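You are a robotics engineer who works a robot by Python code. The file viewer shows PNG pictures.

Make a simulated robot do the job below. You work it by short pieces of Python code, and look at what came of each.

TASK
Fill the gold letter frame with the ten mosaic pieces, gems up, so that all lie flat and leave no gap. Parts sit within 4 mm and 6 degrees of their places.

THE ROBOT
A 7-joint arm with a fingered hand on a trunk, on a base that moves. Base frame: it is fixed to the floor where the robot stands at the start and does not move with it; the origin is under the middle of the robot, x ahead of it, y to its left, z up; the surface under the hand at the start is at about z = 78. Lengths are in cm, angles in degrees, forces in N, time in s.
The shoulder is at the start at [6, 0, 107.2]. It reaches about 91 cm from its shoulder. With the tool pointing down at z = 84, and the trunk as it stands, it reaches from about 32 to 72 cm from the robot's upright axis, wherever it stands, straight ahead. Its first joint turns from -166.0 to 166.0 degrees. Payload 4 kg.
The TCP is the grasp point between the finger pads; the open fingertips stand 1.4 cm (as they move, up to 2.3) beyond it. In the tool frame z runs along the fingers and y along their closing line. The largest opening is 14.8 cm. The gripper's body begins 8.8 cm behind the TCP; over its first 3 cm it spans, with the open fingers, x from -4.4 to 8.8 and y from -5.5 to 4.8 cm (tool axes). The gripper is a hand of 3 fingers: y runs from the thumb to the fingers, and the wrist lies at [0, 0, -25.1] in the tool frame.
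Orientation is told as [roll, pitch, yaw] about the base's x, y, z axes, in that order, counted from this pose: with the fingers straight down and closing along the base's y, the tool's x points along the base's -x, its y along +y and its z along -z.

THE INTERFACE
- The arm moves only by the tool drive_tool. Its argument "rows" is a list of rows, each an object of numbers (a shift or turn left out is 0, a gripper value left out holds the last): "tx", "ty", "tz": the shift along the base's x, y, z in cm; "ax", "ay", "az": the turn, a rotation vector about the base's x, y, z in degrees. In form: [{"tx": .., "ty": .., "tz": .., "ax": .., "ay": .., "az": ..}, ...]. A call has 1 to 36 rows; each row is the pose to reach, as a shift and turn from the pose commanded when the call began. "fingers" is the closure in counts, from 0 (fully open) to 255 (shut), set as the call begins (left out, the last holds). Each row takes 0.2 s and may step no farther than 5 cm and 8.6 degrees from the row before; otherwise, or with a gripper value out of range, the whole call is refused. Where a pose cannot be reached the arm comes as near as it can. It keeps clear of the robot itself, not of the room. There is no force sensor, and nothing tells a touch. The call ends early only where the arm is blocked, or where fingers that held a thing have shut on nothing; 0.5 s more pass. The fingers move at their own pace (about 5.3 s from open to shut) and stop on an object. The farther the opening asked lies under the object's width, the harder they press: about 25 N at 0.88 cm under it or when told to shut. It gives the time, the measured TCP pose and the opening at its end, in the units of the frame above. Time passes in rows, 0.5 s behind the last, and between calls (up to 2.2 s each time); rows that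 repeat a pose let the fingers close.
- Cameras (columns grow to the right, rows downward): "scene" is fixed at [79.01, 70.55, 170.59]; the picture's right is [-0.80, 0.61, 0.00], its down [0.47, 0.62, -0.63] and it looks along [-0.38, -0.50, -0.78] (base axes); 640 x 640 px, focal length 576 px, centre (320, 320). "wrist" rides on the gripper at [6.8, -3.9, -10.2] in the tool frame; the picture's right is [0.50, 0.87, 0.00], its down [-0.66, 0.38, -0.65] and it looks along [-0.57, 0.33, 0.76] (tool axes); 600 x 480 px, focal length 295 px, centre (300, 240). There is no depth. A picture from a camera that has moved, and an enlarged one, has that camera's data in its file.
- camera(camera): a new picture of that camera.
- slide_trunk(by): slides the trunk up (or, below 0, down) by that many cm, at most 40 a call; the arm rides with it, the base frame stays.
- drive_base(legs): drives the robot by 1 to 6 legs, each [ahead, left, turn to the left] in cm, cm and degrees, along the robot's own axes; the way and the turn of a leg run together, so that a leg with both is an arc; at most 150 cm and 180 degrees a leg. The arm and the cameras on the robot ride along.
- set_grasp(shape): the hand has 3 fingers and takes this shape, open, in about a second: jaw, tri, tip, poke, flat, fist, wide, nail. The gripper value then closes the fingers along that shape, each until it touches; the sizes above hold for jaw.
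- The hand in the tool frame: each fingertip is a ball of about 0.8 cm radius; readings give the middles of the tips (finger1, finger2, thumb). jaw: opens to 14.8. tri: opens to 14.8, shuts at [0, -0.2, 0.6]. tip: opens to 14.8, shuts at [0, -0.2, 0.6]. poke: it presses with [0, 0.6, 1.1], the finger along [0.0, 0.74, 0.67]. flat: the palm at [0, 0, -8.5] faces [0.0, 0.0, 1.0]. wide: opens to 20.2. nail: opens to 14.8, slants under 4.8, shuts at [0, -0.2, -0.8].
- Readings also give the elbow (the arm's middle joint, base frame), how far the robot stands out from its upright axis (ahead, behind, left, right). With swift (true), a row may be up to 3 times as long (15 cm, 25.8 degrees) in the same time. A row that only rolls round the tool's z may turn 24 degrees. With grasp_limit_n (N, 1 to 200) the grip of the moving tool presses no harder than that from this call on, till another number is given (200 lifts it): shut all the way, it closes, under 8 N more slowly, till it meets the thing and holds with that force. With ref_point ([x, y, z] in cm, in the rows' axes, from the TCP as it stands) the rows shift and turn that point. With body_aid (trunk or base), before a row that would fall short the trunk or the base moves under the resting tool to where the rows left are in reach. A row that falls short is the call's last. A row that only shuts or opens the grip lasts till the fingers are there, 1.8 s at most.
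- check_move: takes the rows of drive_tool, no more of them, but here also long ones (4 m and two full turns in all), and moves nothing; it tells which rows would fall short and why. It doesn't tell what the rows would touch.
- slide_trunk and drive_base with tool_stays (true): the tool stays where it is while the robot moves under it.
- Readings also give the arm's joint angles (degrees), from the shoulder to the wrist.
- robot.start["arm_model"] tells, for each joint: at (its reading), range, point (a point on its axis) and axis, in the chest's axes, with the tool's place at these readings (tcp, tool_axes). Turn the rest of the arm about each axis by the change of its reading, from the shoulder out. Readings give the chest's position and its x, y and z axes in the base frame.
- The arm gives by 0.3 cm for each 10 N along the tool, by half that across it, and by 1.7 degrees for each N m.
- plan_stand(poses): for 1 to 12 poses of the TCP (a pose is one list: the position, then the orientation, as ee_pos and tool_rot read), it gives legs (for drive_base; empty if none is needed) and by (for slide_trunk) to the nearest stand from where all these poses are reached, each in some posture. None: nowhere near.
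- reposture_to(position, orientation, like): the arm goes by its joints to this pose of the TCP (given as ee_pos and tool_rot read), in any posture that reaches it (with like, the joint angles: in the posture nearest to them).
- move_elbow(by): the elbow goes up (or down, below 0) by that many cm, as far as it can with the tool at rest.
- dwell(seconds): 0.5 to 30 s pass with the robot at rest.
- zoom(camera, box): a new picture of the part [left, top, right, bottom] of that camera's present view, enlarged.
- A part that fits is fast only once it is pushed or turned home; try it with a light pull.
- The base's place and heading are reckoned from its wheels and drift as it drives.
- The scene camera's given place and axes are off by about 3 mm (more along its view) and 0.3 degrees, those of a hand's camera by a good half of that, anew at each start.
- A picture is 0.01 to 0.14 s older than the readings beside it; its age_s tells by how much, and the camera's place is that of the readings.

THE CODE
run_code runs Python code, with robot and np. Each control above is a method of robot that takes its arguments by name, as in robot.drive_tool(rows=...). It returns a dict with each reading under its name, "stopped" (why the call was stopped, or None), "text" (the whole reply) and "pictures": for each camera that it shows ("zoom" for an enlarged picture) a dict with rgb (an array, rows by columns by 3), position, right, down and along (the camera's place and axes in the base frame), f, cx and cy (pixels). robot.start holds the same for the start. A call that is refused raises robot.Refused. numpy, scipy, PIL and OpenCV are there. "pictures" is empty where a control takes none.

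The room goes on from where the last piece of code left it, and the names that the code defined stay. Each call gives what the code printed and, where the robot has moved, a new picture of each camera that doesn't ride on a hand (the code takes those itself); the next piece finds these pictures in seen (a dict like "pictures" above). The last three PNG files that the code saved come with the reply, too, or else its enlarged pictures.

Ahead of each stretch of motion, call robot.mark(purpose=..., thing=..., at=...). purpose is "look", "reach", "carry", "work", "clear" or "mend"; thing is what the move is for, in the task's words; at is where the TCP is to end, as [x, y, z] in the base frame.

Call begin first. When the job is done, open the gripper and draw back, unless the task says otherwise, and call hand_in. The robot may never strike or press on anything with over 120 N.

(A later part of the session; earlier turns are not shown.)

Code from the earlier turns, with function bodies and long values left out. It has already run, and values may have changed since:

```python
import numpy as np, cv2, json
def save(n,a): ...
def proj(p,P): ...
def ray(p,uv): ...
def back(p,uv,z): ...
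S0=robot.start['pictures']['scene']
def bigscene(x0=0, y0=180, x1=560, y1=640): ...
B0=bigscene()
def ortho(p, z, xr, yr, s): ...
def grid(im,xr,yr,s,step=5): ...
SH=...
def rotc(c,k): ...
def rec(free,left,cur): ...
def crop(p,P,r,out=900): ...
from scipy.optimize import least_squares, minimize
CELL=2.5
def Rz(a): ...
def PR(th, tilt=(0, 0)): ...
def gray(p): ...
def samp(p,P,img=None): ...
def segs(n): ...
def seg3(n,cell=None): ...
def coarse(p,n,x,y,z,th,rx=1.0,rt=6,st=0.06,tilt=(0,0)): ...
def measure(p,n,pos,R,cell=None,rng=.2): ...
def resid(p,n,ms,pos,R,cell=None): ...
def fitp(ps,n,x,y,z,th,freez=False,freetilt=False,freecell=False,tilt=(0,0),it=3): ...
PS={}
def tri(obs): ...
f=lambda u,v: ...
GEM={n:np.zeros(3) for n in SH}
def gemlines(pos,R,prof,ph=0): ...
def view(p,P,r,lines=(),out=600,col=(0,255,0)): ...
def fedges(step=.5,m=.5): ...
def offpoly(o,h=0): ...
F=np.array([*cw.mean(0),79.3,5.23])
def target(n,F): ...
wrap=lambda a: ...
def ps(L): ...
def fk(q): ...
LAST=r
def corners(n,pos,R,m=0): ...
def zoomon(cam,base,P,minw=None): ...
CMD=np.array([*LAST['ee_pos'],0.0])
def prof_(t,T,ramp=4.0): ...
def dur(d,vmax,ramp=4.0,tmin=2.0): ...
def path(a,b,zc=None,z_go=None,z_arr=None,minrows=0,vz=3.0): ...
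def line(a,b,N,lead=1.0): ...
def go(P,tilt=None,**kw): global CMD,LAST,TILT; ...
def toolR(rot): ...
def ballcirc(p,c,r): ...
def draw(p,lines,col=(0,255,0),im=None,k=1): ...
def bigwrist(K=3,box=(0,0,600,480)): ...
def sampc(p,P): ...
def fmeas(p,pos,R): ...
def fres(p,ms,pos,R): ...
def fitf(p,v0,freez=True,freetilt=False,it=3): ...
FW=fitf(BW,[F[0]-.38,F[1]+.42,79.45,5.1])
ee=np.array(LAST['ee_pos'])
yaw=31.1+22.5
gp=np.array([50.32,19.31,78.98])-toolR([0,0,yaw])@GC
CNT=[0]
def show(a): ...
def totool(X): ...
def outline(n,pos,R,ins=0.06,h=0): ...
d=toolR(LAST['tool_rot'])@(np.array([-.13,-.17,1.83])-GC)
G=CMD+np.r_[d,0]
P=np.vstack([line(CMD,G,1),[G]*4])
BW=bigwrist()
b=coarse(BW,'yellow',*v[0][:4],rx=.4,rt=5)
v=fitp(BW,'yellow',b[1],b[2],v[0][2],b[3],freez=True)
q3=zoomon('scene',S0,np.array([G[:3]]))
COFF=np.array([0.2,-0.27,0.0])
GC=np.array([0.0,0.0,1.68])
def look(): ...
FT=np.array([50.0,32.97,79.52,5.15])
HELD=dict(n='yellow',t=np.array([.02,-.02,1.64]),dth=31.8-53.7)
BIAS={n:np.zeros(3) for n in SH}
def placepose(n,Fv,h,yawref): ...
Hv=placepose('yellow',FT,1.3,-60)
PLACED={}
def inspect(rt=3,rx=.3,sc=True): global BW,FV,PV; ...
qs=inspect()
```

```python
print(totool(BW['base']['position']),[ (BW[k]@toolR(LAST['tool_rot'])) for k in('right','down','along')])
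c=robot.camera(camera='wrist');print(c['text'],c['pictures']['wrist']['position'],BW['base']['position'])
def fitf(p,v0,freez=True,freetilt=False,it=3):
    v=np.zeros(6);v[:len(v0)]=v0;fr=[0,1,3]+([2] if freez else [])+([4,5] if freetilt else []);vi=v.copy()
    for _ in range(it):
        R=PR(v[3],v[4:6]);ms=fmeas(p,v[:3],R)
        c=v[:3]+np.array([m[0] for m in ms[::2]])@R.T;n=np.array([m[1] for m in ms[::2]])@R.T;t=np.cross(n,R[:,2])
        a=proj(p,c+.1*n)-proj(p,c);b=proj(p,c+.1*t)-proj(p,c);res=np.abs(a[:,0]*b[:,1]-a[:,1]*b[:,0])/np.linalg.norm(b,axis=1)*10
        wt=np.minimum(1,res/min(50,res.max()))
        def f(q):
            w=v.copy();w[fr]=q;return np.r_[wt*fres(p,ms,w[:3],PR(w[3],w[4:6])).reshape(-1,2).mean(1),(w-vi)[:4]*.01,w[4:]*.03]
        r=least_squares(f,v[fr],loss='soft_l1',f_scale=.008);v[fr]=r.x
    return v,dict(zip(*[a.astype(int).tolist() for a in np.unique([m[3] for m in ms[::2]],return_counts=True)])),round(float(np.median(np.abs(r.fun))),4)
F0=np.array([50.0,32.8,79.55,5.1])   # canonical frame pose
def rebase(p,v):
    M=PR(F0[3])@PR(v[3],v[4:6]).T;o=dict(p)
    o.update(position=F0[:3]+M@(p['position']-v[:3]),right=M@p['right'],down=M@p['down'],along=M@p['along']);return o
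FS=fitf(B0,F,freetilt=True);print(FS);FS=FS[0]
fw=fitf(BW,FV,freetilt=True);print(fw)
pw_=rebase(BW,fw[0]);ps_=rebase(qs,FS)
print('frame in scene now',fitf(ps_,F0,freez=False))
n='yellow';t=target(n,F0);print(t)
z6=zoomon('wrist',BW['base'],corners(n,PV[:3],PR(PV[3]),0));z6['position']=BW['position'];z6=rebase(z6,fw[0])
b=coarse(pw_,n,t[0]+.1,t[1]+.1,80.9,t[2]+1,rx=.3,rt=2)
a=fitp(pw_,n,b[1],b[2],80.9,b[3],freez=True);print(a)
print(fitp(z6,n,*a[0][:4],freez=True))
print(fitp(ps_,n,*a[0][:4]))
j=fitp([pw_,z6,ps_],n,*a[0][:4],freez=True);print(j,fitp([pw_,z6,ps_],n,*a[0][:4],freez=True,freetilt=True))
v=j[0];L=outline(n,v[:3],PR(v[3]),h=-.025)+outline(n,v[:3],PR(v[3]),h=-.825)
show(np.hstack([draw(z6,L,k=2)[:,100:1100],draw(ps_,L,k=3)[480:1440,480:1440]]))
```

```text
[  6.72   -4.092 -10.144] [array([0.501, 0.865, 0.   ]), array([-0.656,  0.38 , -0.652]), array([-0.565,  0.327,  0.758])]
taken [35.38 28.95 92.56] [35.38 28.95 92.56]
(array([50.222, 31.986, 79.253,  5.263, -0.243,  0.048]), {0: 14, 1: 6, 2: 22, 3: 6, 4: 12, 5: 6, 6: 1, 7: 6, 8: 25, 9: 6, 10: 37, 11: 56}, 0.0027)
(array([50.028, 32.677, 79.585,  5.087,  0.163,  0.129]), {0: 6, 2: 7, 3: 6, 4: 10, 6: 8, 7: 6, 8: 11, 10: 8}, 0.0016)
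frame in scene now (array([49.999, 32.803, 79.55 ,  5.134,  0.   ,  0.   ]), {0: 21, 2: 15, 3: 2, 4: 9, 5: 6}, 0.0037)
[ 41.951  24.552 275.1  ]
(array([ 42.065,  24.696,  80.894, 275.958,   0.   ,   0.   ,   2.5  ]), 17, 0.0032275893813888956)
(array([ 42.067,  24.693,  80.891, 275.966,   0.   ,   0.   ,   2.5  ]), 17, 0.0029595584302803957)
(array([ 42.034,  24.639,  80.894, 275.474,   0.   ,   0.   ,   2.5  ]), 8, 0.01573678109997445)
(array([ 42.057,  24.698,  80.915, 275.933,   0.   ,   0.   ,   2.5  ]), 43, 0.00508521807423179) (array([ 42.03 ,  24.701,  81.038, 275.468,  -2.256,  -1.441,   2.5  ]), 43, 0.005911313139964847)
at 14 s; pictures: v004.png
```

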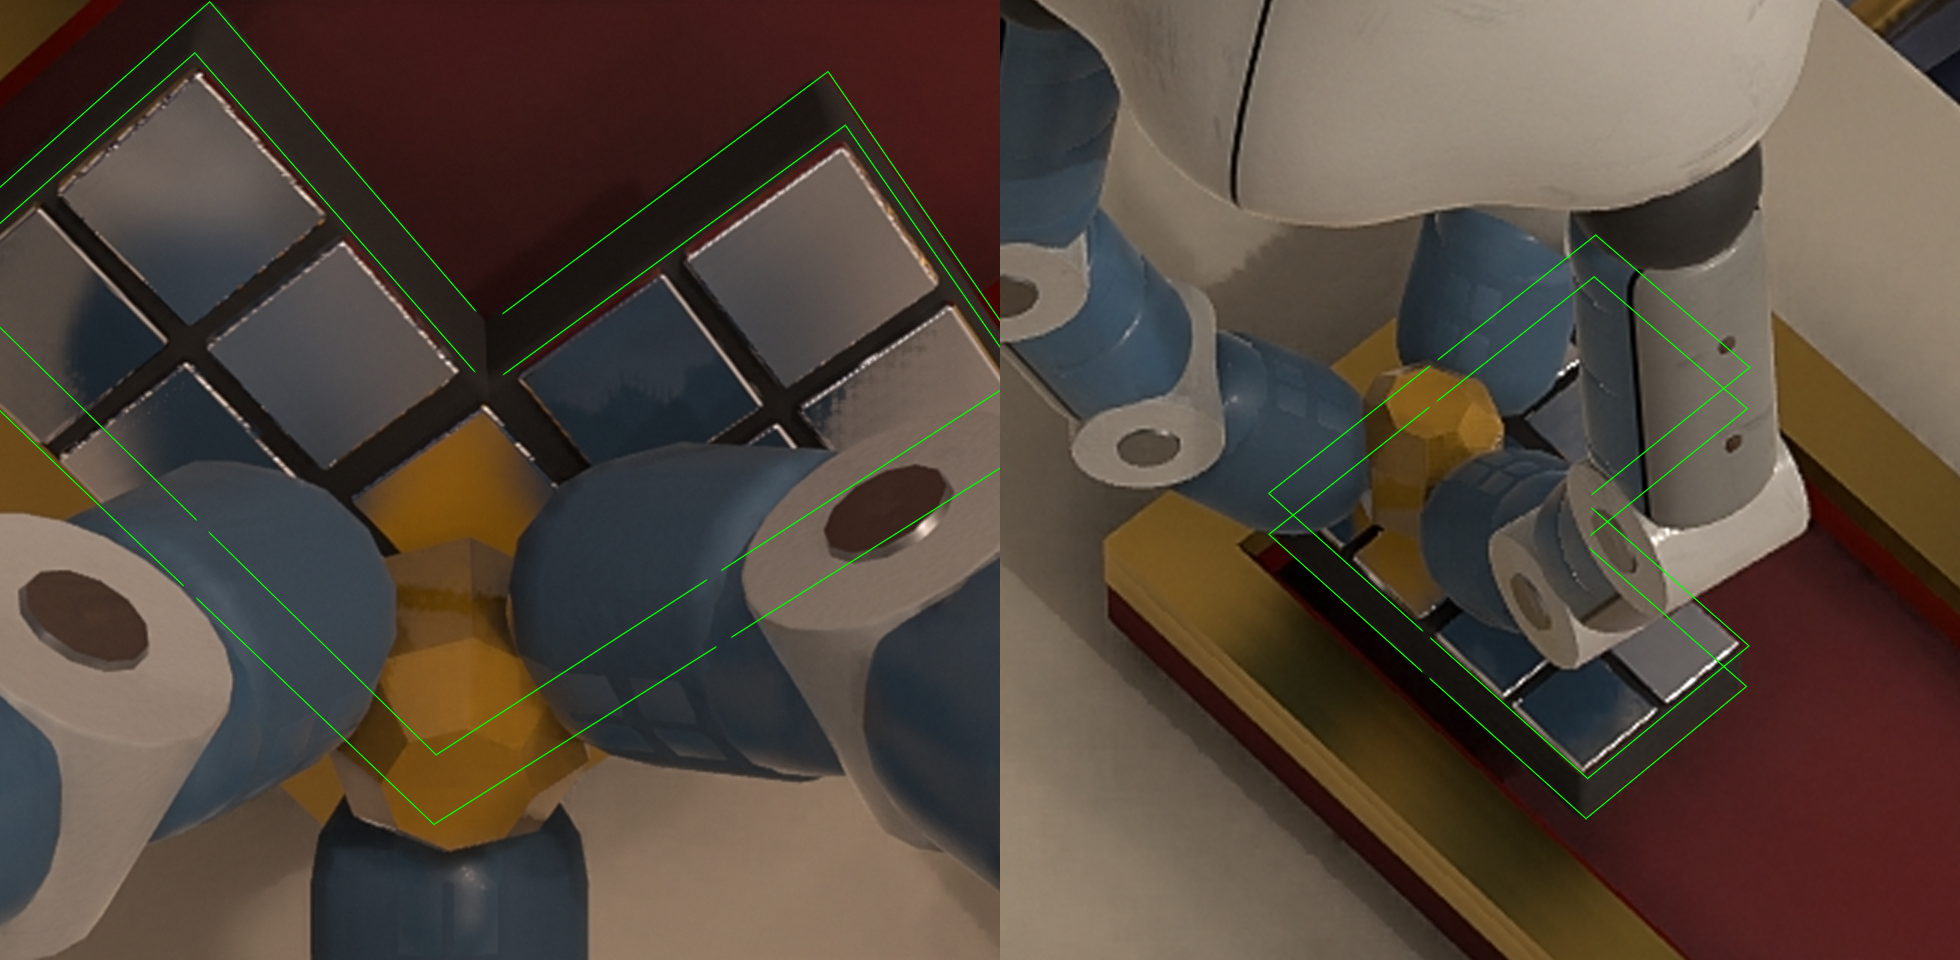

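```python
CAMT=np.array([6.8,-3.92,-10.2])-[.07,-.21,0]
CAMR=np.array([[.5,.866,0],[-.6556,.3785,-.6534],[-.5659,.3267,.757]])
def look():
    o=bigwrist();R=toolR(LAST['tool_rot']);a=CAMR@R.T
    o.update(position=np.array(LAST['ee_pos'])+R@CAMT,right=a[0],down=a[1],along=a[2]);return o
def toolof(p):
    R=np.array([p['right'],p['down'],p['along']]).T@CAMR
    return p['position']-R@CAMT,R,np.degrees(np.arctan2(-R[1,0],-R[0,0]))
ZT=F0[2]+.025   # tile plane of a seated piece
S0r=rebase(S0,FS)
def offs(n,v):
    t=target(n,F0);return np.r_[((v[:3]-[*t[:2],ZT])@PR(F0[3])),wrap(v[3]-t[2])]
def inspect(rt=3,rx=.3):
    global BW,PV,QS,TP,FT,PT
    n=HELD['n'];B=look()
    f=fitf(B,FT);f=fitf(B,f[0],freetilt=True);print('frame',f);BW=rebase(B,f[0])
    T,R,yw=toolof(BW);TP=np.r_[T,yw];print('tool',TP,'minus cmd',np.r_[T-CMD[:3],wrap(yw-CMD[3])],'z axis',np.degrees(R[:2,2]))
    p0=T+R@HELD['t'];b=coarse(BW,n,*p0,yw+HELD['dth'],rx=rx,rt=rt);a=fitp(BW,n,b[1],b[2],p0[2],b[3],freez=True);a2=fitp(BW,n,*a[0][:4],freez=True,freetilt=True)
    PV=a[0];PT=a2[0];print('piece',round(b[0],2),a[1],round(a[2],4),'in tool',(PV[:3]-T)@R,'dth',round(wrap(PV[3]-yw),2))
    print('  wrist off(u,v,h,th)',offs(n,PV),'| with tilt',offs(n,PT),PT[4:6],round(a2[2],4))
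    QS=rebase(zoomon('scene',S0r,corners(n,PV[:3],PR(PV[3]),1)),FS)
    try:
        s=fitp(QS,n,*PV[:4]);j=fitp([BW,QS],n,*PV[:4],freez=True,freetilt=True)
        print('  scene off',offs(n,s[0]),s[1],round(s[2],4),'| joint',offs(n,j[0]),j[0][4:6],round(j[2],4),'| frame moved',(fitf(QS,F0,freez=False)[0][:4]-F0))
    except Exception as e: print('  scene: none')
    for m in PLACED:
        tm=target(m,F0);b=coarse(BW,m,tm[0],tm[1],ZT,tm[2],rx=.12,rt=1,st=.04)
        if b[0]>.07:
            try: c=fitp(BW,m,b[1],b[2],ZT,b[3]);print('   ',m,round(b[0],2),offs(m,c[0]),c[1],round(c[2],4))
            except Exception: pass
    im=draw(BW,[F0[:3]+offpoly(o)@PR(F0[3]).T for o in(.2,1.2)]);L=outline(n,PV[:3],PR(PV[3]),h=-.025);im=draw(BW,L,(255,0,255),im)
    show(np.hstack([im[:1000,250:1550],np.vstack([draw(QS,L,(255,0,255)),np.zeros((360,640,3),np.uint8)])]))
G=CMD+[-.10,-.16,-1.36,-.8]
go(line(CMD,G,6,lead=.35))
HELD['t']=np.array([.015,0,1.45]);HELD['dth']=-21.2
inspect()
```

```text
t 15.4 rows 6 cmd [ 41.885  24.546  81.15  -63.75 ] ee [41.81, 24.62, 81.21] [-0.1, -0.3, -63.9] w 1.23 tips [[1.04, 0.6, 0.65], [-1.16, 0.71, 0.66], [-0.03, -1.3, 0.5]] stopped None
frame (array([49.95 , 32.862, 79.619,  5.022,  0.091,  0.032]), {0: 6, 2: 7, 3: 6, 4: 11, 6: 4, 8: 13, 10: 7}, 0.002)
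tool [ 41.87   24.549  81.15  -63.82 ] minus cmd [-0.015  0.002  0.    -0.07 ] z axis [ 0.075 -0.405]
piece 0.17 16 0.0033 in tool [0.002 0.018 1.411] dth -21.45
  wrist off(u,v,h,th) [-0.002 -0.064  0.164 -0.37 ] | with tilt [-0.01  -0.057  0.156  0.057] [ 0.799 -0.33 ] 0.0037
  scene off [ 0.003 -0.071  0.164 -0.8  ] 8 0.01 | joint [ 0.001 -0.08   0.182 -0.898] [-0.768  0.647] 0.0052 | frame moved [-0.005  0.002  0.     0.007]
at 15 s; pictures: scene, v005.png
```

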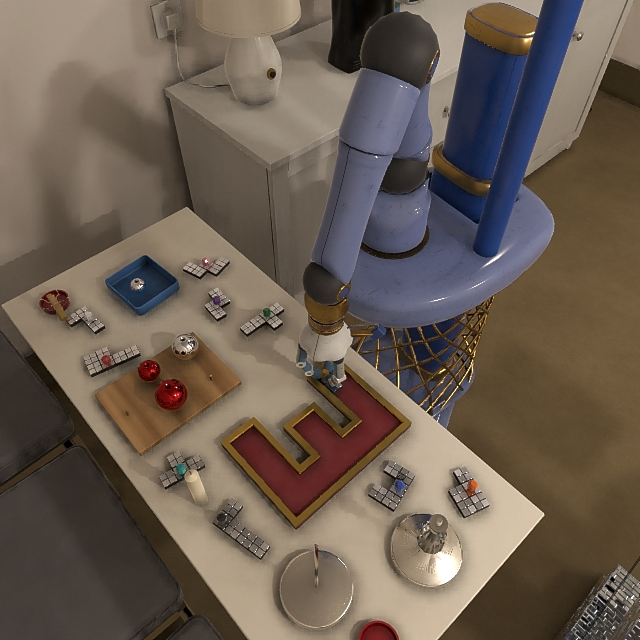

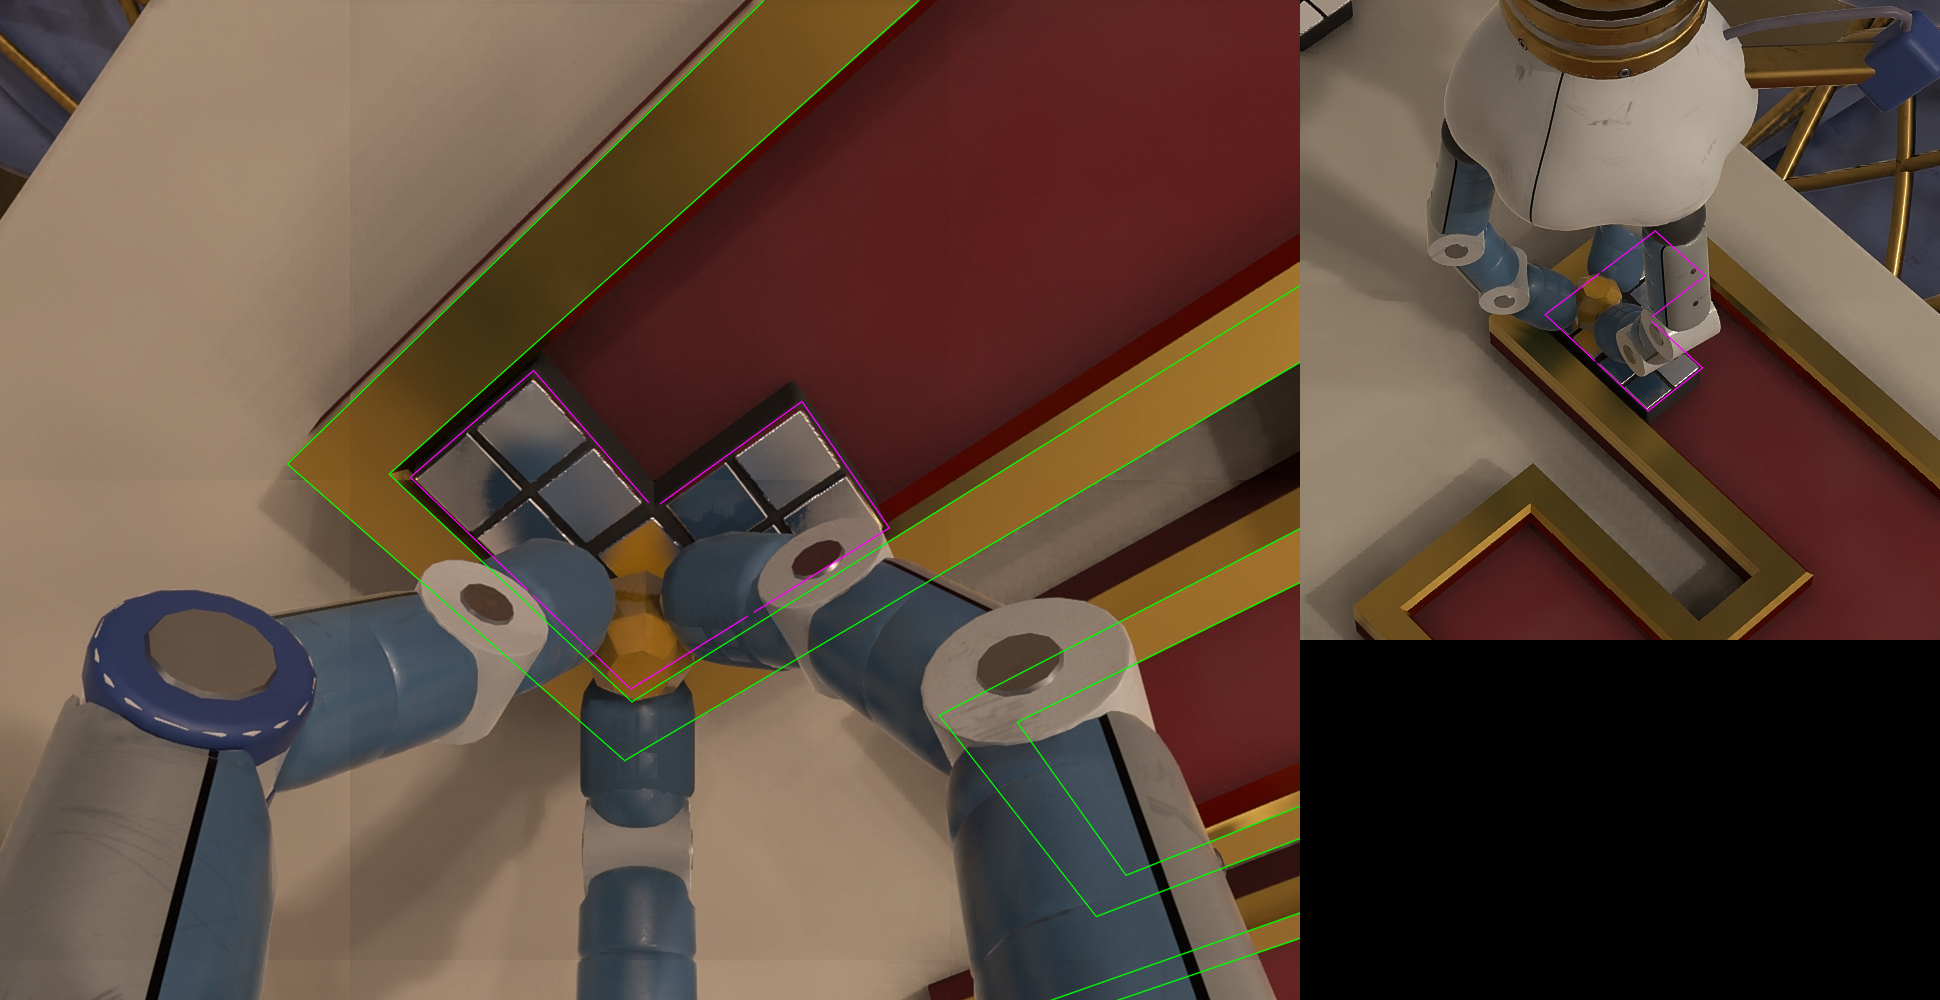

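```python
B0r=rebase(B0,FS);M_=PR(F0[3])@PR(FS[3],FS[4:6]).T
PC={}
for n in SH:
    if n=='yellow': continue
    x=F0[:3]+M_@(PS[n][:3]-FS[:3]);a=fitp(B0r,n,*x,PS[n][3]-.16,freez=True)[0]
    x=back(B0r,proj(B0r,a[:3]),79.0);PC[n]=fitp(B0r,n,*x,a[3])[0];print(n,round(a[2],2),PC[n][:4])
ZP=79.0;GC=np.array([0,0,1.55]);OPEN=203
NAME=lambda n:'mosaic piece with the %s gem'%n
fl=lambda a:[round(float(x),2) for x in a[:3]]
def release(zup=84.0):
    n=HELD['n'];U=CMD.copy();U[2]=zup
    robot.mark(purpose='clear',thing=NAME(n),at=fl(U))
    go(np.vstack([[CMD]*2,line(CMD,U,4)]),fingers=OPEN);PLACED[n]=1
def rescan(n):
    v=PC[n];q=rebase(zoomon('scene',S0r,corners(n,v[:3],PR(v[3]),1)),FS);b=coarse(q,n,*v[:4],rx=.3,rt=1)
    print('rescan',n,np.round(b,2))
    if b[0]<.2: show(q['rgb']);raise RuntimeError('not where it was')
    PC[n]=fitp(q,n,b[1],b[2],ZP,b[3])[0]
def atpiece(n):
    global BW,GP
    BW=look();v=PC[n];b=coarse(BW,n,*v[:4],rx=.6,rt=2);a=fitp(BW,n,b[1],b[2],ZP,b[3]);a2=fitp(BW,n,*a[0][:4],freez=True)
    print('seen',round(b[0],2),a[0][:4],a[1:],'free z',a2[0][:4],a2[1:],'scene',v[:4]);GP=(a[0],a2[0],b[0])
    show(draw(BW,outline(n,a2[0][:3],PR(a2[0][3])),(255,0,255))[::2,::2])
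def reach(n,yaw,zc=85.5,zh=83.3,z_go=None,z_arr=84.3,check=True):
    if check: rescan(n)
    v=PC[n];g=v[:3]+PR(v[3])@GEM[n];yaw=v[3]+7.5+15*round((yaw-v[3]-7.5)/15)
    robot.mark(purpose='reach',thing=NAME(n),at=fl(g+GC))
    go(path(CMD,[g[0],g[1],zh,yaw],zc=zc,z_go=z_go,z_arr=z_arr));atpiece(n)
def survey(names=None,pic=True):
    out={}
    for m in names or PLACED:
        t=target(m,F0);q=rebase(zoomon('scene',S0r,corners(m,np.r_[t[:2],ZT],PR(t[2]),1)),FS)
        b=coarse(q,m,t[0],t[1],ZT,t[2],rx=.3,rt=2)
        if b[0]<.08: print('  ',m,'hidden');continue
        c=fitp(q,m,b[1],b[2],ZT,b[3]);c2=fitp(q,m,*c[0][:4],freetilt=True);out[m]=offs(m,c[0]);print('  ',m,round(b[0],2),offs(m,c[0]),c[1],round(c[2],4),'tilt',c2[0][4:6])
    q=rebase(zoomon('scene',S0r,F0[:3]+offpoly(1.5)@PR(F0[3]).T),FS);print('   frame moved',fitf(q,F0,freez=False)[0][:4]-F0)
    if pic: show(cv2.resize(q['rgb'],None,fx=1.5,fy=1.5,interpolation=cv2.INTER_CUBIC))
    return out
release()
reach('purple',-126)
survey()
```

```text
black 79.02 [71.346 35.748 79.    17.885]
teal 79.04 [72.425 24.405 79.    -4.537]
red 79.06 [73.006 -3.93  79.    -6.4  ]
white 79.0 [ 71.253 -16.174  79.      7.25 ]
blue 79.06 [45.323 48.986 79.    18.713]
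orange 78.94 [ 35.671  56.259  79.    -13.484]
green 78.96 [41.851  5.007 79.     5.318]
purple 79.13 [49.607 -3.944 79.     1.523]
pink 79.02 [ 44.482 -15.088  79.     21.002]
t 17.7 rows 6 cmd [ 41.885  24.546  84.    -63.75 ] ee [42.02, 24.72, 83.93] [-0.1, -0.3, -63.9] w 3.0 tips [[1.99, 1.18, 0.59], [-2.01, 1.19, 0.59], [-0.03, -2.35, 0.55]] stopped None
rescan purple [ 0.32 49.61 -3.94  1.52]
t 21.0 rows 14 cmd [  48.358   -3.98    83.3   -125.996] ee [48.29, -3.96, 83.43] [-0.1, 0.1, -125.7] w 3.0 tips [[1.99, 1.18, 0.59], [-2.01, 1.19, 0.59], [-0.03, -2.35, 0.55]] stopped None
seen 0.31 [49.584 -3.972 79.     1.587] (38, 0.013987088260741742) free z [49.594 -3.898 79.138  1.593] (38, 0.0037681920345558756) scene [49.608 -3.947 79.     1.504]
   yellow 0.28 [ 0.038 -0.078  0.    -0.051] 25 0.0044 tilt [-0.284 -0.279]
   frame moved [-0.    -0.003  0.     0.003]
at 21 s; pictures: scene, v006.png, v007.png
```

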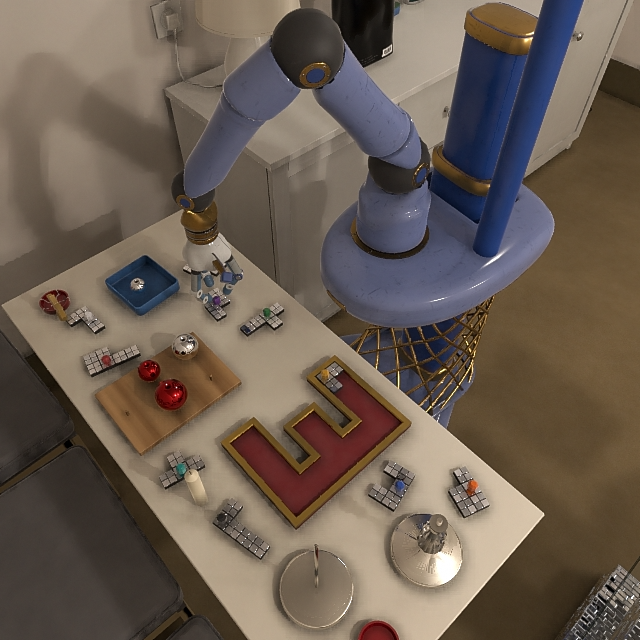

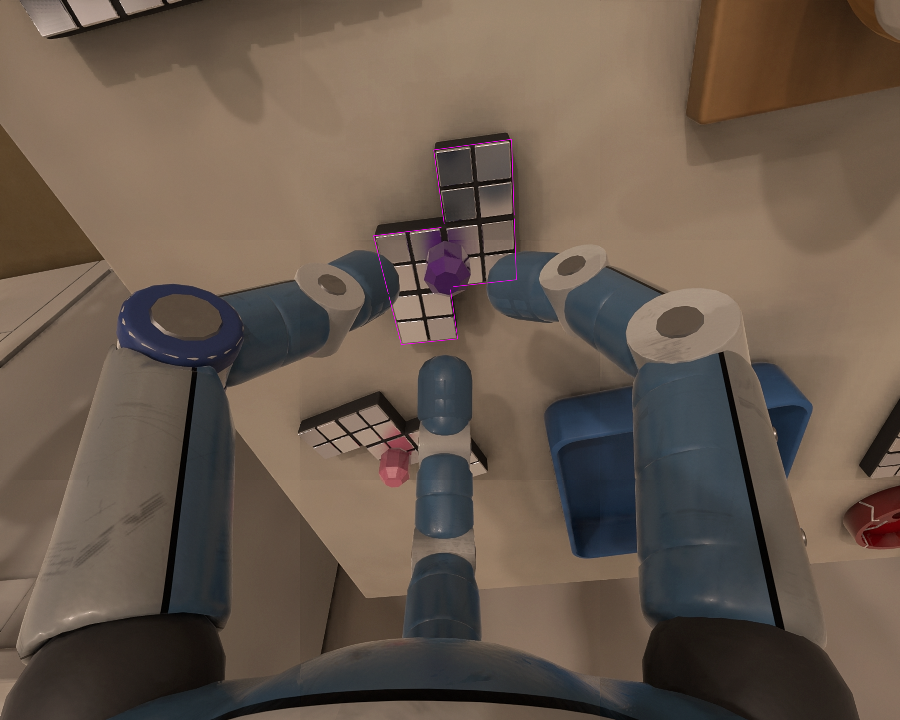

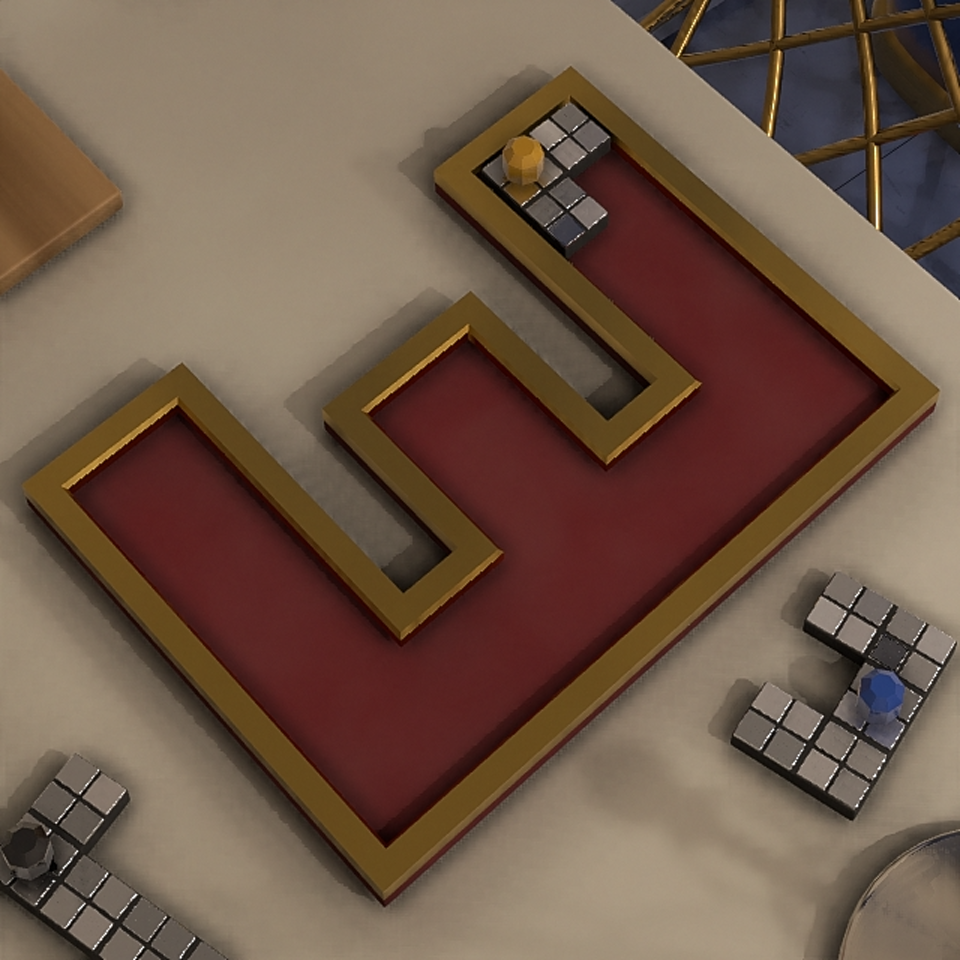

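```python
def grasp(n):
    global HELD,BW
    v=GP[1];assert GP[2]>.12
    g=v[:3]+PR(v[3])@GEM[n];d=g+GC-LAST['ee_pos'];assert np.linalg.norm(d[:2])<.6,d
    G=CMD+np.r_[d,0];G[2]=np.clip(G[2],80.4,80.7)
    go(line(CMD,G,5,lead=.5))
    go(np.array([G]*4),fingers=255,grasp_limit_n=15)
    assert 1.05<LAST['width']<1.7
    BW=look();T,R,yw=toolof(BW);p0=T+R@[0,0,1.5]-PR(v[3])@GEM[n]
    b=coarse(BW,n,*p0,v[3],rx=.3,rt=4);a=fitp(BW,n,b[1],b[2],p0[2],b[3],freez=True)
    HELD=dict(n=n,t=(a[0][:3]-T)@R,dth=wrap(a[0][3]-yw));print(HELD,a[1:],'gem in tool',(a[0][:3]+PR(a[0][3])@GEM[n]-T)@R)
def carry(zc,z_go,z_arr=84.3,h=1.35,turn=None):
    n=HELD['n'];d=wrap(target(n,F0)[2]-HELD['dth']-CMD[3]) if turn is None else turn
    Hv=placepose(n,F0,h,CMD[3]+d);Hv[2]+=ZT-F0[2]-.05
    robot.mark(purpose='carry',thing=NAME(n),at=fl(Hv-[0,0,h,0]))
    go(path(CMD,Hv,zc=zc,z_go=z_go,z_arr=z_arr));inspect()
FT=F0.copy();ZT=F0[2]+.12
grasp('purple')
carry(85.5,82.3)
tm=target('yellow',F0)
print(offs('yellow',fitp([BW,QS],'yellow',tm[0]-.04,tm[1],ZT,tm[2],freez=True)[0]))
```

```text
t 22.5 rows 5 cmd [  48.412   -3.953   80.558 -125.996] ee [48.44, -3.86, 80.58] [-0.1, 0.1, -125.7] w 3.0 tips [[1.99, 1.18, 0.59], [-2.01, 1.19, 0.59], [-0.03, -2.35, 0.55]] stopped None
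t 24.8 rows 4 cmd [  48.412   -3.953   80.558 -125.996] ee [48.44, -3.85, 80.58] [-0.1, 0.1, -125.7] w 1.13 tips [[1.12, 0.78, 0.57], [-1.32, 0.76, 0.52], [-0.01, -1.14, 0.55]] stopped None
{'n': 'purple', 't': array([0.572, 1.17 , 1.512]), 'dth': np.float64(127.36299871664932)} (16, 0.003843050085702515) gem in tool [-0.187  0.177  1.513]
t 28.7 rows 18 cmd [  40.212   29.673   82.532 -122.263] ee [40.22, 29.61, 82.68] [0.0, 0.2, -122.4] w 1.14 tips [[1.12, 0.78, 0.57], [-1.32, 0.76, 0.52], [0.02, -1.14, 0.51]] stopped None
frame (array([49.977, 32.726, 79.751,  4.984,  0.22 ,  0.006]), {0: 19, 2: 9, 3: 6, 4: 9, 5: 6, 6: 4}, 0.0022)
tool [  40.249   29.675   82.49  -122.283] minus cmd [ 0.037  0.001 -0.042 -0.02 ] z axis [ 0.113 -0.052]
piece 0.11 17 0.0047 in tool [0.582 1.161 1.464] dth 127.02
  wrist off(u,v,h,th) [-0.01   0.038  1.359 -0.366] | with tilt [ 0.013  0.04   1.338 -0.306] [-0.666 -0.754] 0.0035
  scene off [-0.021 -0.042  1.359 -0.608] 15 0.0055 | joint [-0.077  0.026  1.462 -0.571] [0.838 0.688] 0.0057 | frame moved [-0.002 -0.001  0.    -0.022]
    yellow 0.12 [0.038 0.009 0.    0.163] 12 0.0032
[-0.029  0.004  0.074  0.094]
at 29 s; pictures: scene, v008.png
```

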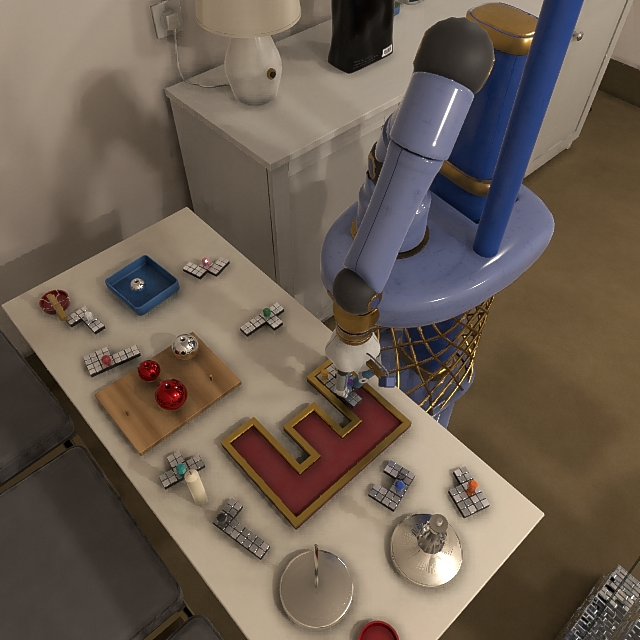

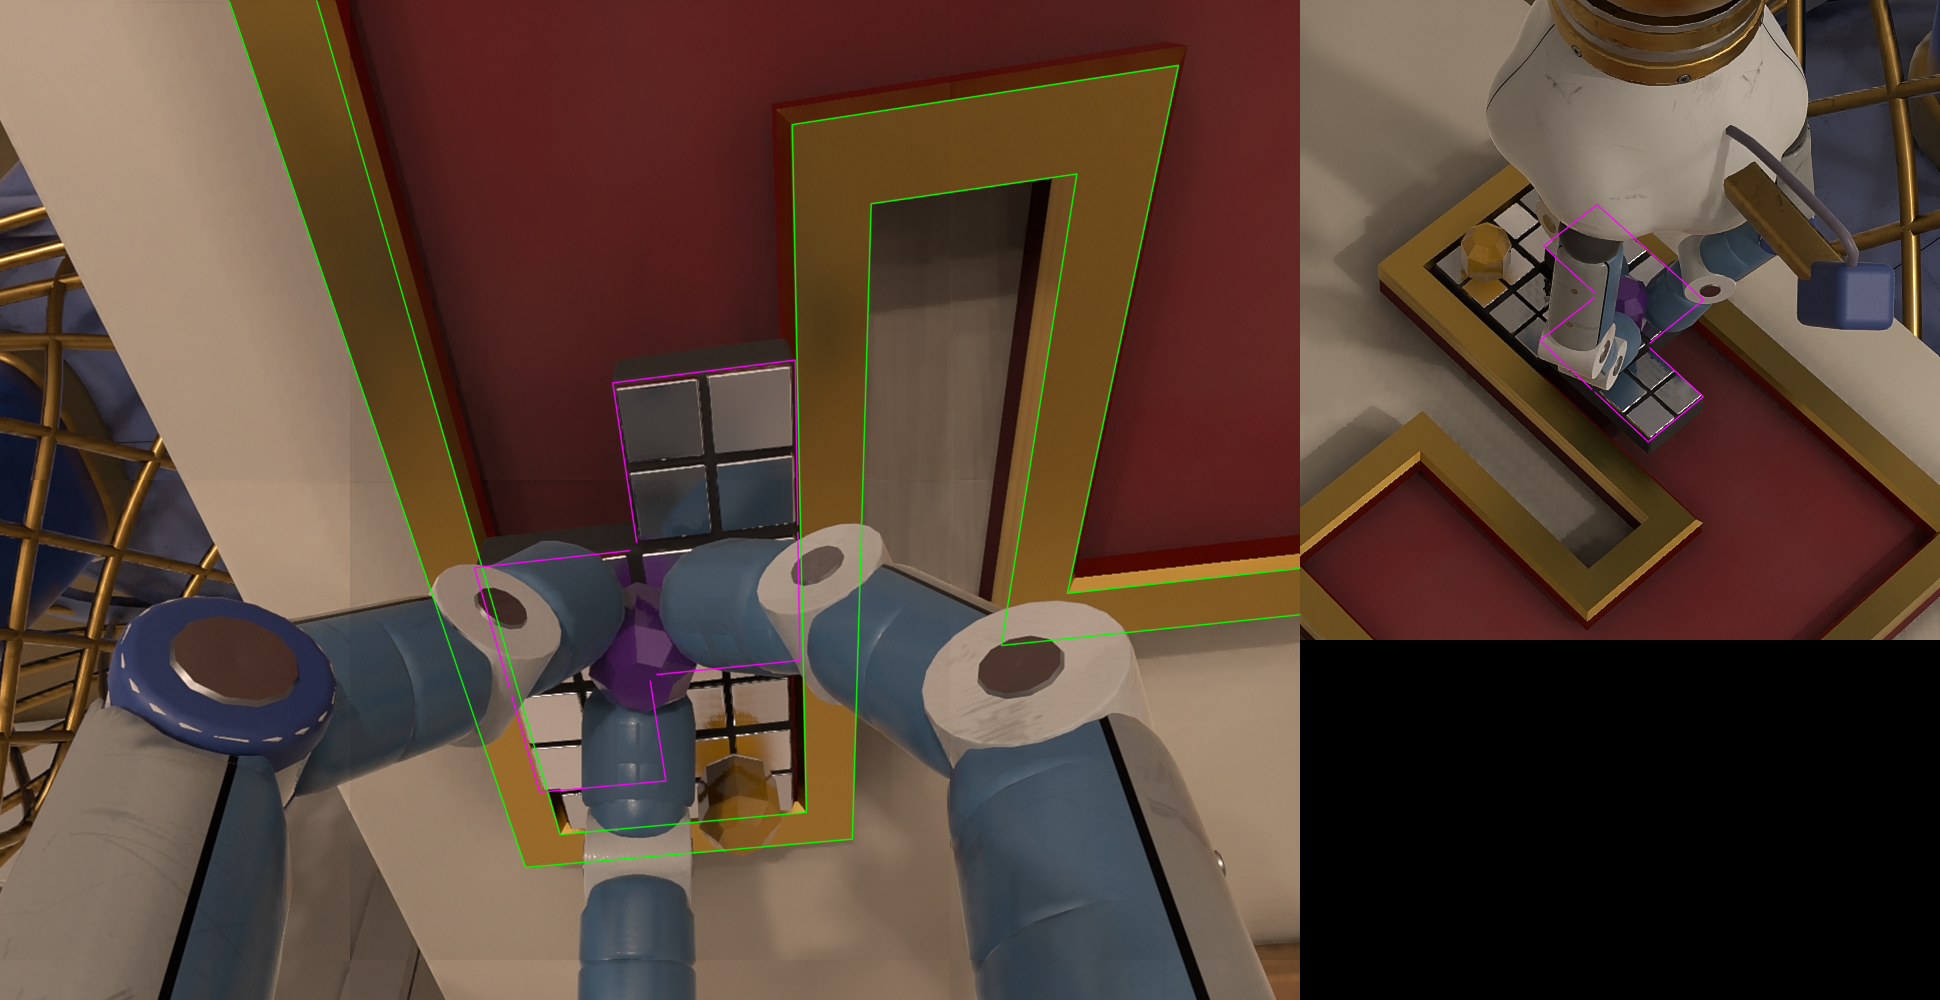

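```python
ZT=F0[2]+.19
def lower(du,dv,dh,dth,tilt=None):
    G=CMD+np.r_[PR(F0[3])@[du,dv,dh],dth];go(line(CMD,G,6,lead=.33),tilt=tilt);inspect()
lower(.03,-.025,-1.40,.45)
```

```text
t 30.0 rows 6 cmd [  40.19    29.641   81.132 -121.813] ee [40.01, 29.7, 81.3] [0.1, 0.1, -121.8] w 1.14 tips [[1.12, 0.78, 0.57], [-1.32, 0.76, 0.52], [0.02, -1.14, 0.51]] stopped None
frame (array([49.814, 32.858, 79.757,  5.04 ,  0.193, -0.131]), {0: 20, 2: 11, 3: 6, 4: 9, 5: 6}, 0.0015)
tool [  40.203   29.637   81.126 -121.739] minus cmd [ 0.013 -0.005 -0.006  0.074] z axis [ 0.007 -0.162]
piece 0.11 17 0.0056 in tool [0.648 1.135 1.347] dth 127.72
  wrist off(u,v,h,th) [-0.055  0.008  0.039  0.885] | with tilt [-0.011 -0.003 -0.041  0.606] [-0.304  0.701] 0.0041
  scene off [-0.065  0.004  0.039  0.525] 13 0.003 | joint [-0.058 -0.012  0.037  0.309] [-0.182  0.543] 0.0059 | frame moved [-0.004 -0.002  0.    -0.03 ]
    yellow 0.17 [-0.009  0.015  0.     0.246] 15 0.0042
at 30 s; pictures: scene, v009.png
```

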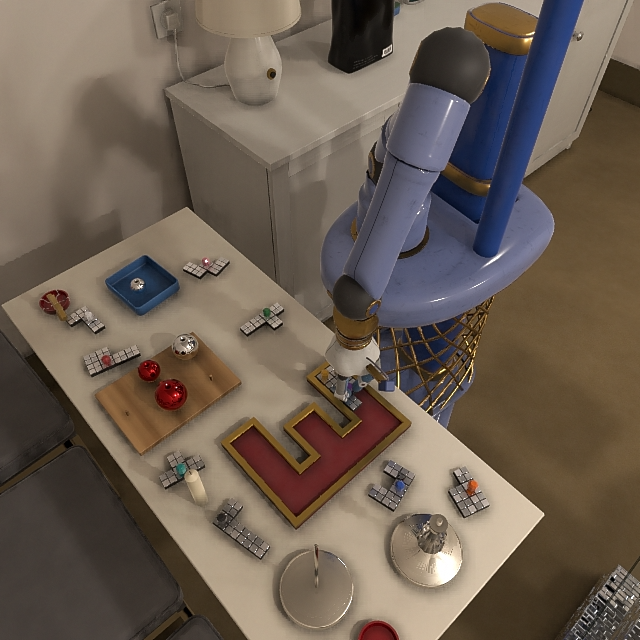

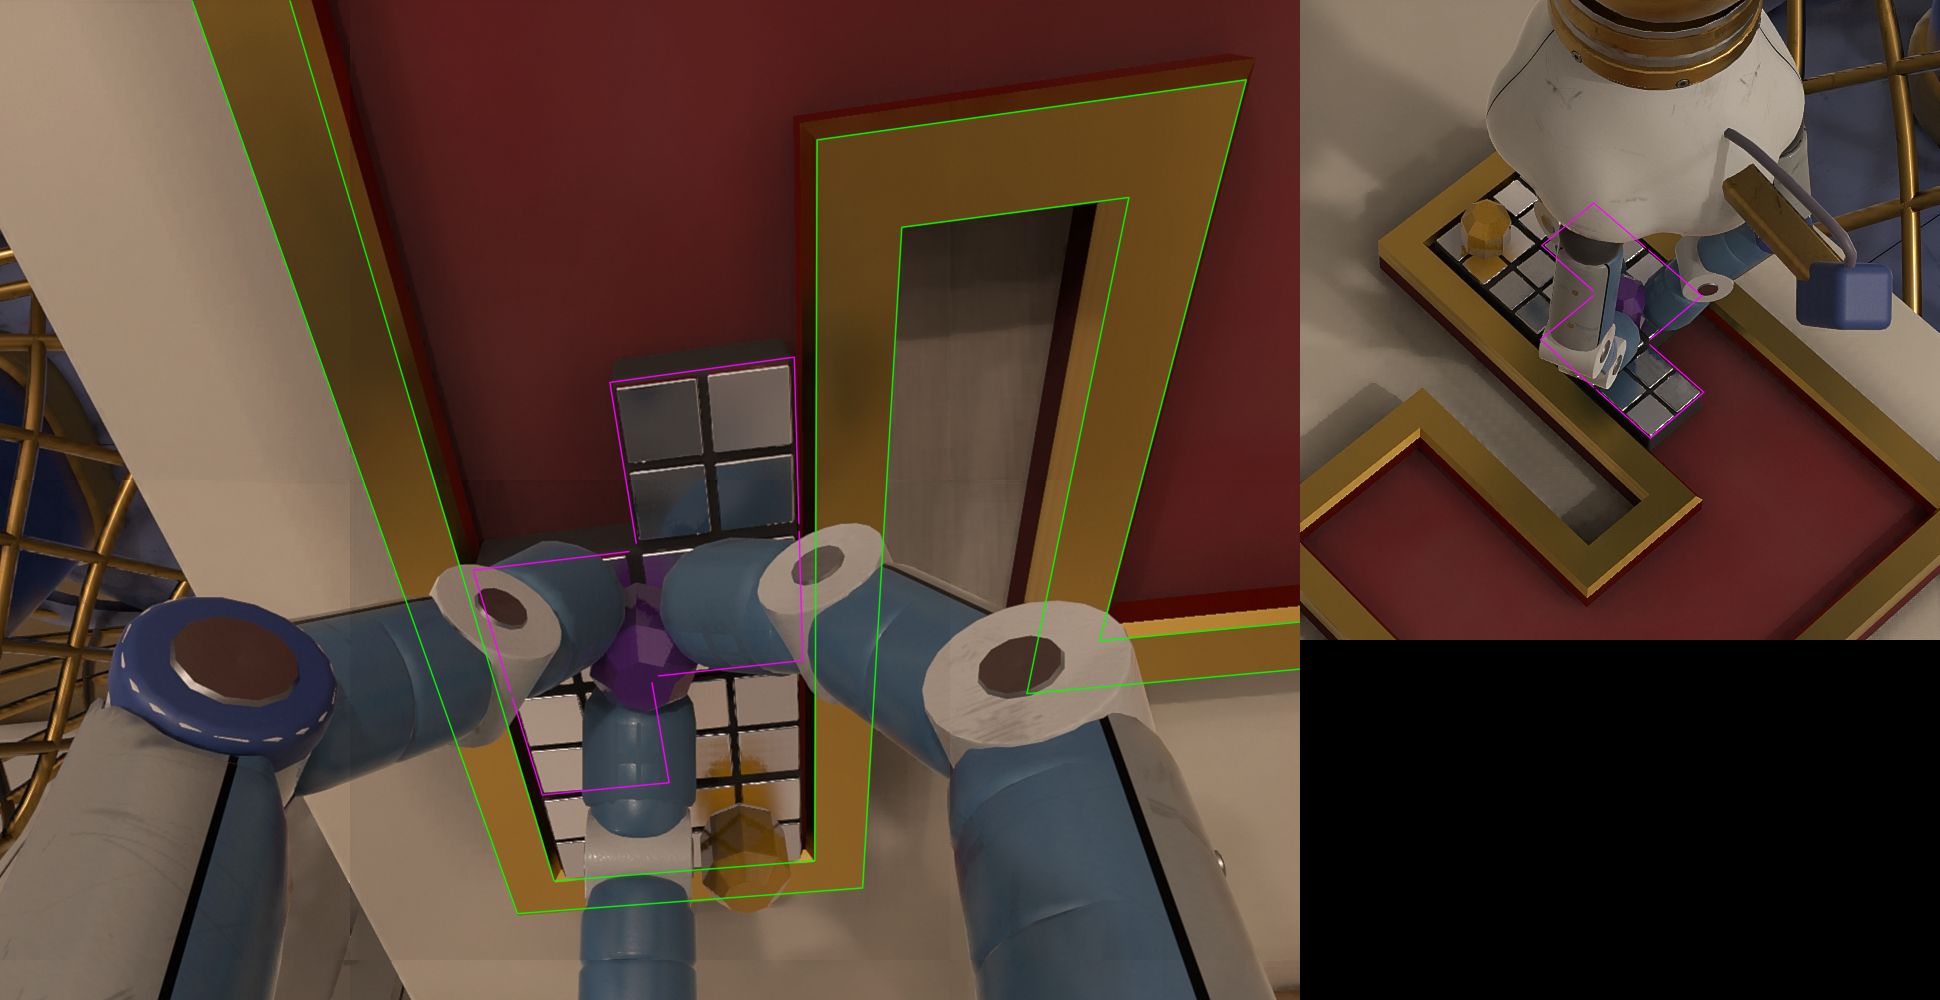

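```python
release()
reach('pink',-91)
survey()
```

```text
t 32.3 rows 6 cmd [  40.19    29.641   84.    -121.813] ee [40.09, 29.74, 84.03] [0.1, 0.2, -121.8] w 3.04 tips [[1.99, 1.21, 0.54], [-2.0, 1.2, 0.57], [0.06, -2.34, 0.59]] stopped None
rescan pink [  0.35  44.48 -15.09  21.  ]
t 36.2 rows 18 cmd [ 44.481 -15.089  83.3   -91.5  ] ee [44.36, -14.96, 83.39] [0.1, 0.3, -91.7] w 3.03 tips [[1.98, 1.09, 0.62], [-2.0, 1.2, 0.57], [0.06, -2.34, 0.59]] stopped None
seen 0.26 [ 44.431 -14.967  79.     21.03 ] (41, 0.006138785004525804) free z [ 44.414 -14.941  79.073  20.961] (41, 0.0031156065668342947) scene [ 44.481 -15.089  79.     21.   ]
   yellow 0.27 [-0.037 -0.001  0.    -0.018] 25 0.0048 tilt [-0.17  -0.302]
   purple 0.3 [-0.046 -0.008  0.     0.625] 36 0.0044 tilt [0.118 0.305]
   frame moved [ 0.001 -0.003  0.     0.004]
at 36 s; pictures: scene, v010.png, v011.png
```

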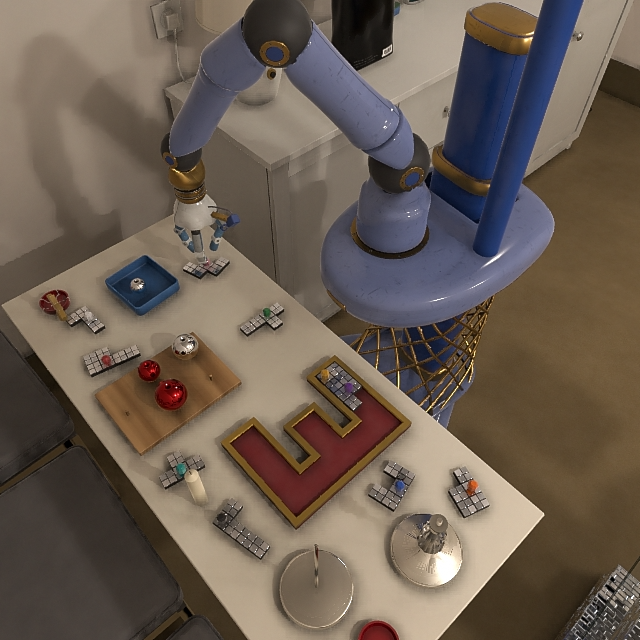

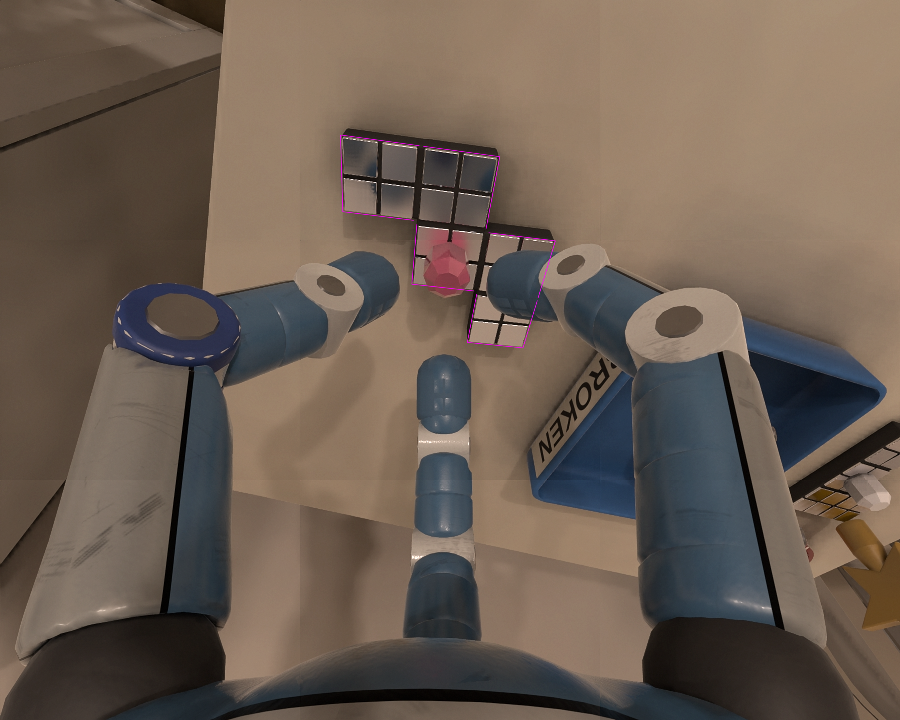

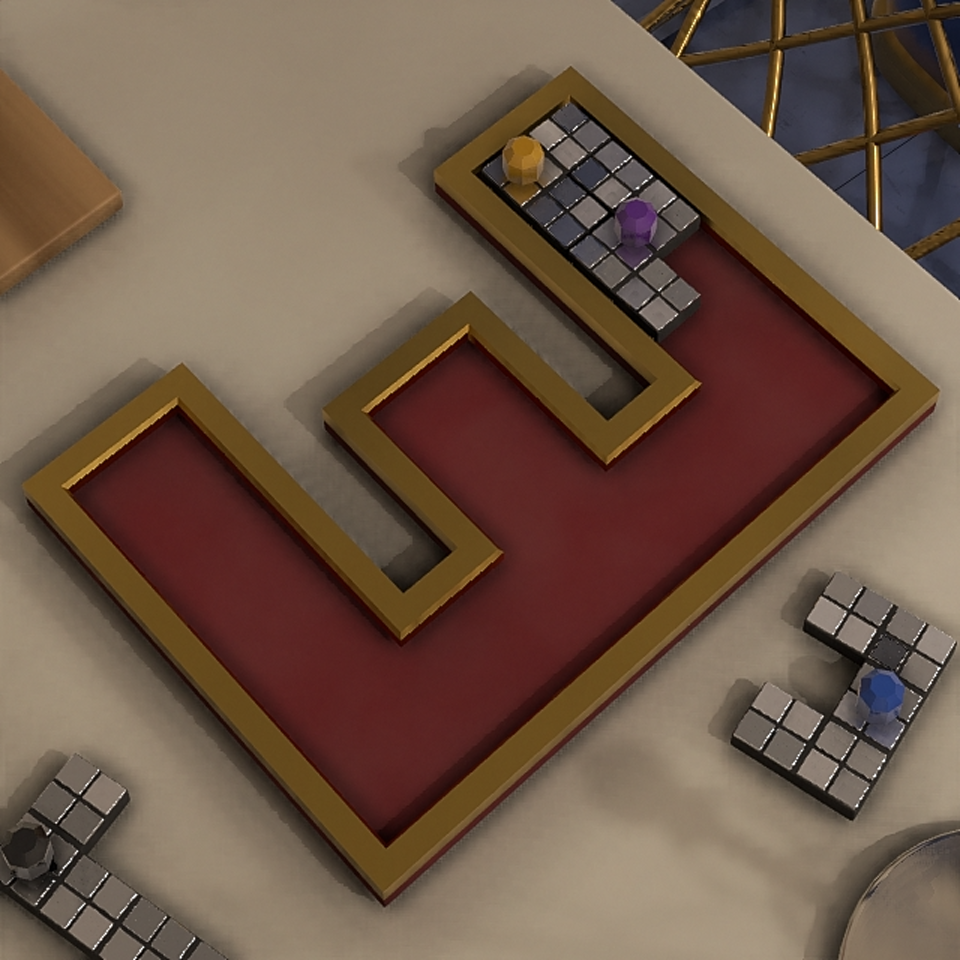

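```python
grasp('pink')
carry(85.8,82.3,z_arr=84.6,h=1.45)
```

```text
t 37.6 rows 5 cmd [ 44.535 -15.07   80.533 -91.5  ] ee [44.54, -14.94, 80.56] [0.1, 0.3, -91.7] w 3.03 tips [[1.98, 1.09, 0.62], [-2.0, 1.2, 0.57], [0.06, -2.34, 0.59]] stopped None
t 39.4 rows 4 cmd [ 44.535 -15.07   80.533 -91.5  ] ee [44.53, -14.94, 80.56] [0.1, 0.3, -91.7] w 1.24 tips [[1.1, 0.62, 0.59], [-1.14, 0.72, 0.61], [0.08, -1.45, 0.46]] stopped None
{'n': 'pink', 't': array([-0.068, -0.104,  1.439]), 'dth': np.float64(114.49594643983619)} (36, 0.005661795909944756) gem in tool [-0.068 -0.104  1.439]
t 44.1 rows 22 cmd [ 41.033  34.633  82.629 -19.396] ee [40.83, 34.62, 82.71] [0.2, 0.0, -19.3] w 1.24 tips [[1.1, 0.62, 0.59], [-1.1, 0.58, 0.59], [0.08, -1.45, 0.46]] stopped None
frame (array([49.88 , 32.851, 79.677,  5.048,  0.157,  0.032]), {0: 24, 1: 6, 2: 1, 4: 10, 5: 6, 6: 11, 8: 20, 10: 21, 11: 41}, 0.0011)
tool [ 40.947  34.569  82.573 -19.247] minus cmd [-0.086 -0.064 -0.055  0.149] z axis [0.099 0.032]
piece 0.24 37 0.0058 in tool [-0.067 -0.108  1.434] dth 114.53
  wrist off(u,v,h,th) [ 0.059 -0.091  1.4    0.186] | with tilt [ 0.06  -0.12   1.46   0.019] [-1.121 -0.297] 0.0031
  scene off [ 0.043 -0.104  1.4    0.04 ] 28 0.0069 | joint [ 0.053 -0.103  1.428  0.126] [-0.989 -0.376] 0.005 | frame moved [ 0.     0.001  0.    -0.005]
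    yellow 0.32 [-0.035 -0.015  0.     0.015] 26 0.0051
    purple 0.26 [-0.028 -0.017  0.     0.625] 30 0.0035
at 44 s; pictures: scene, v012.png
```

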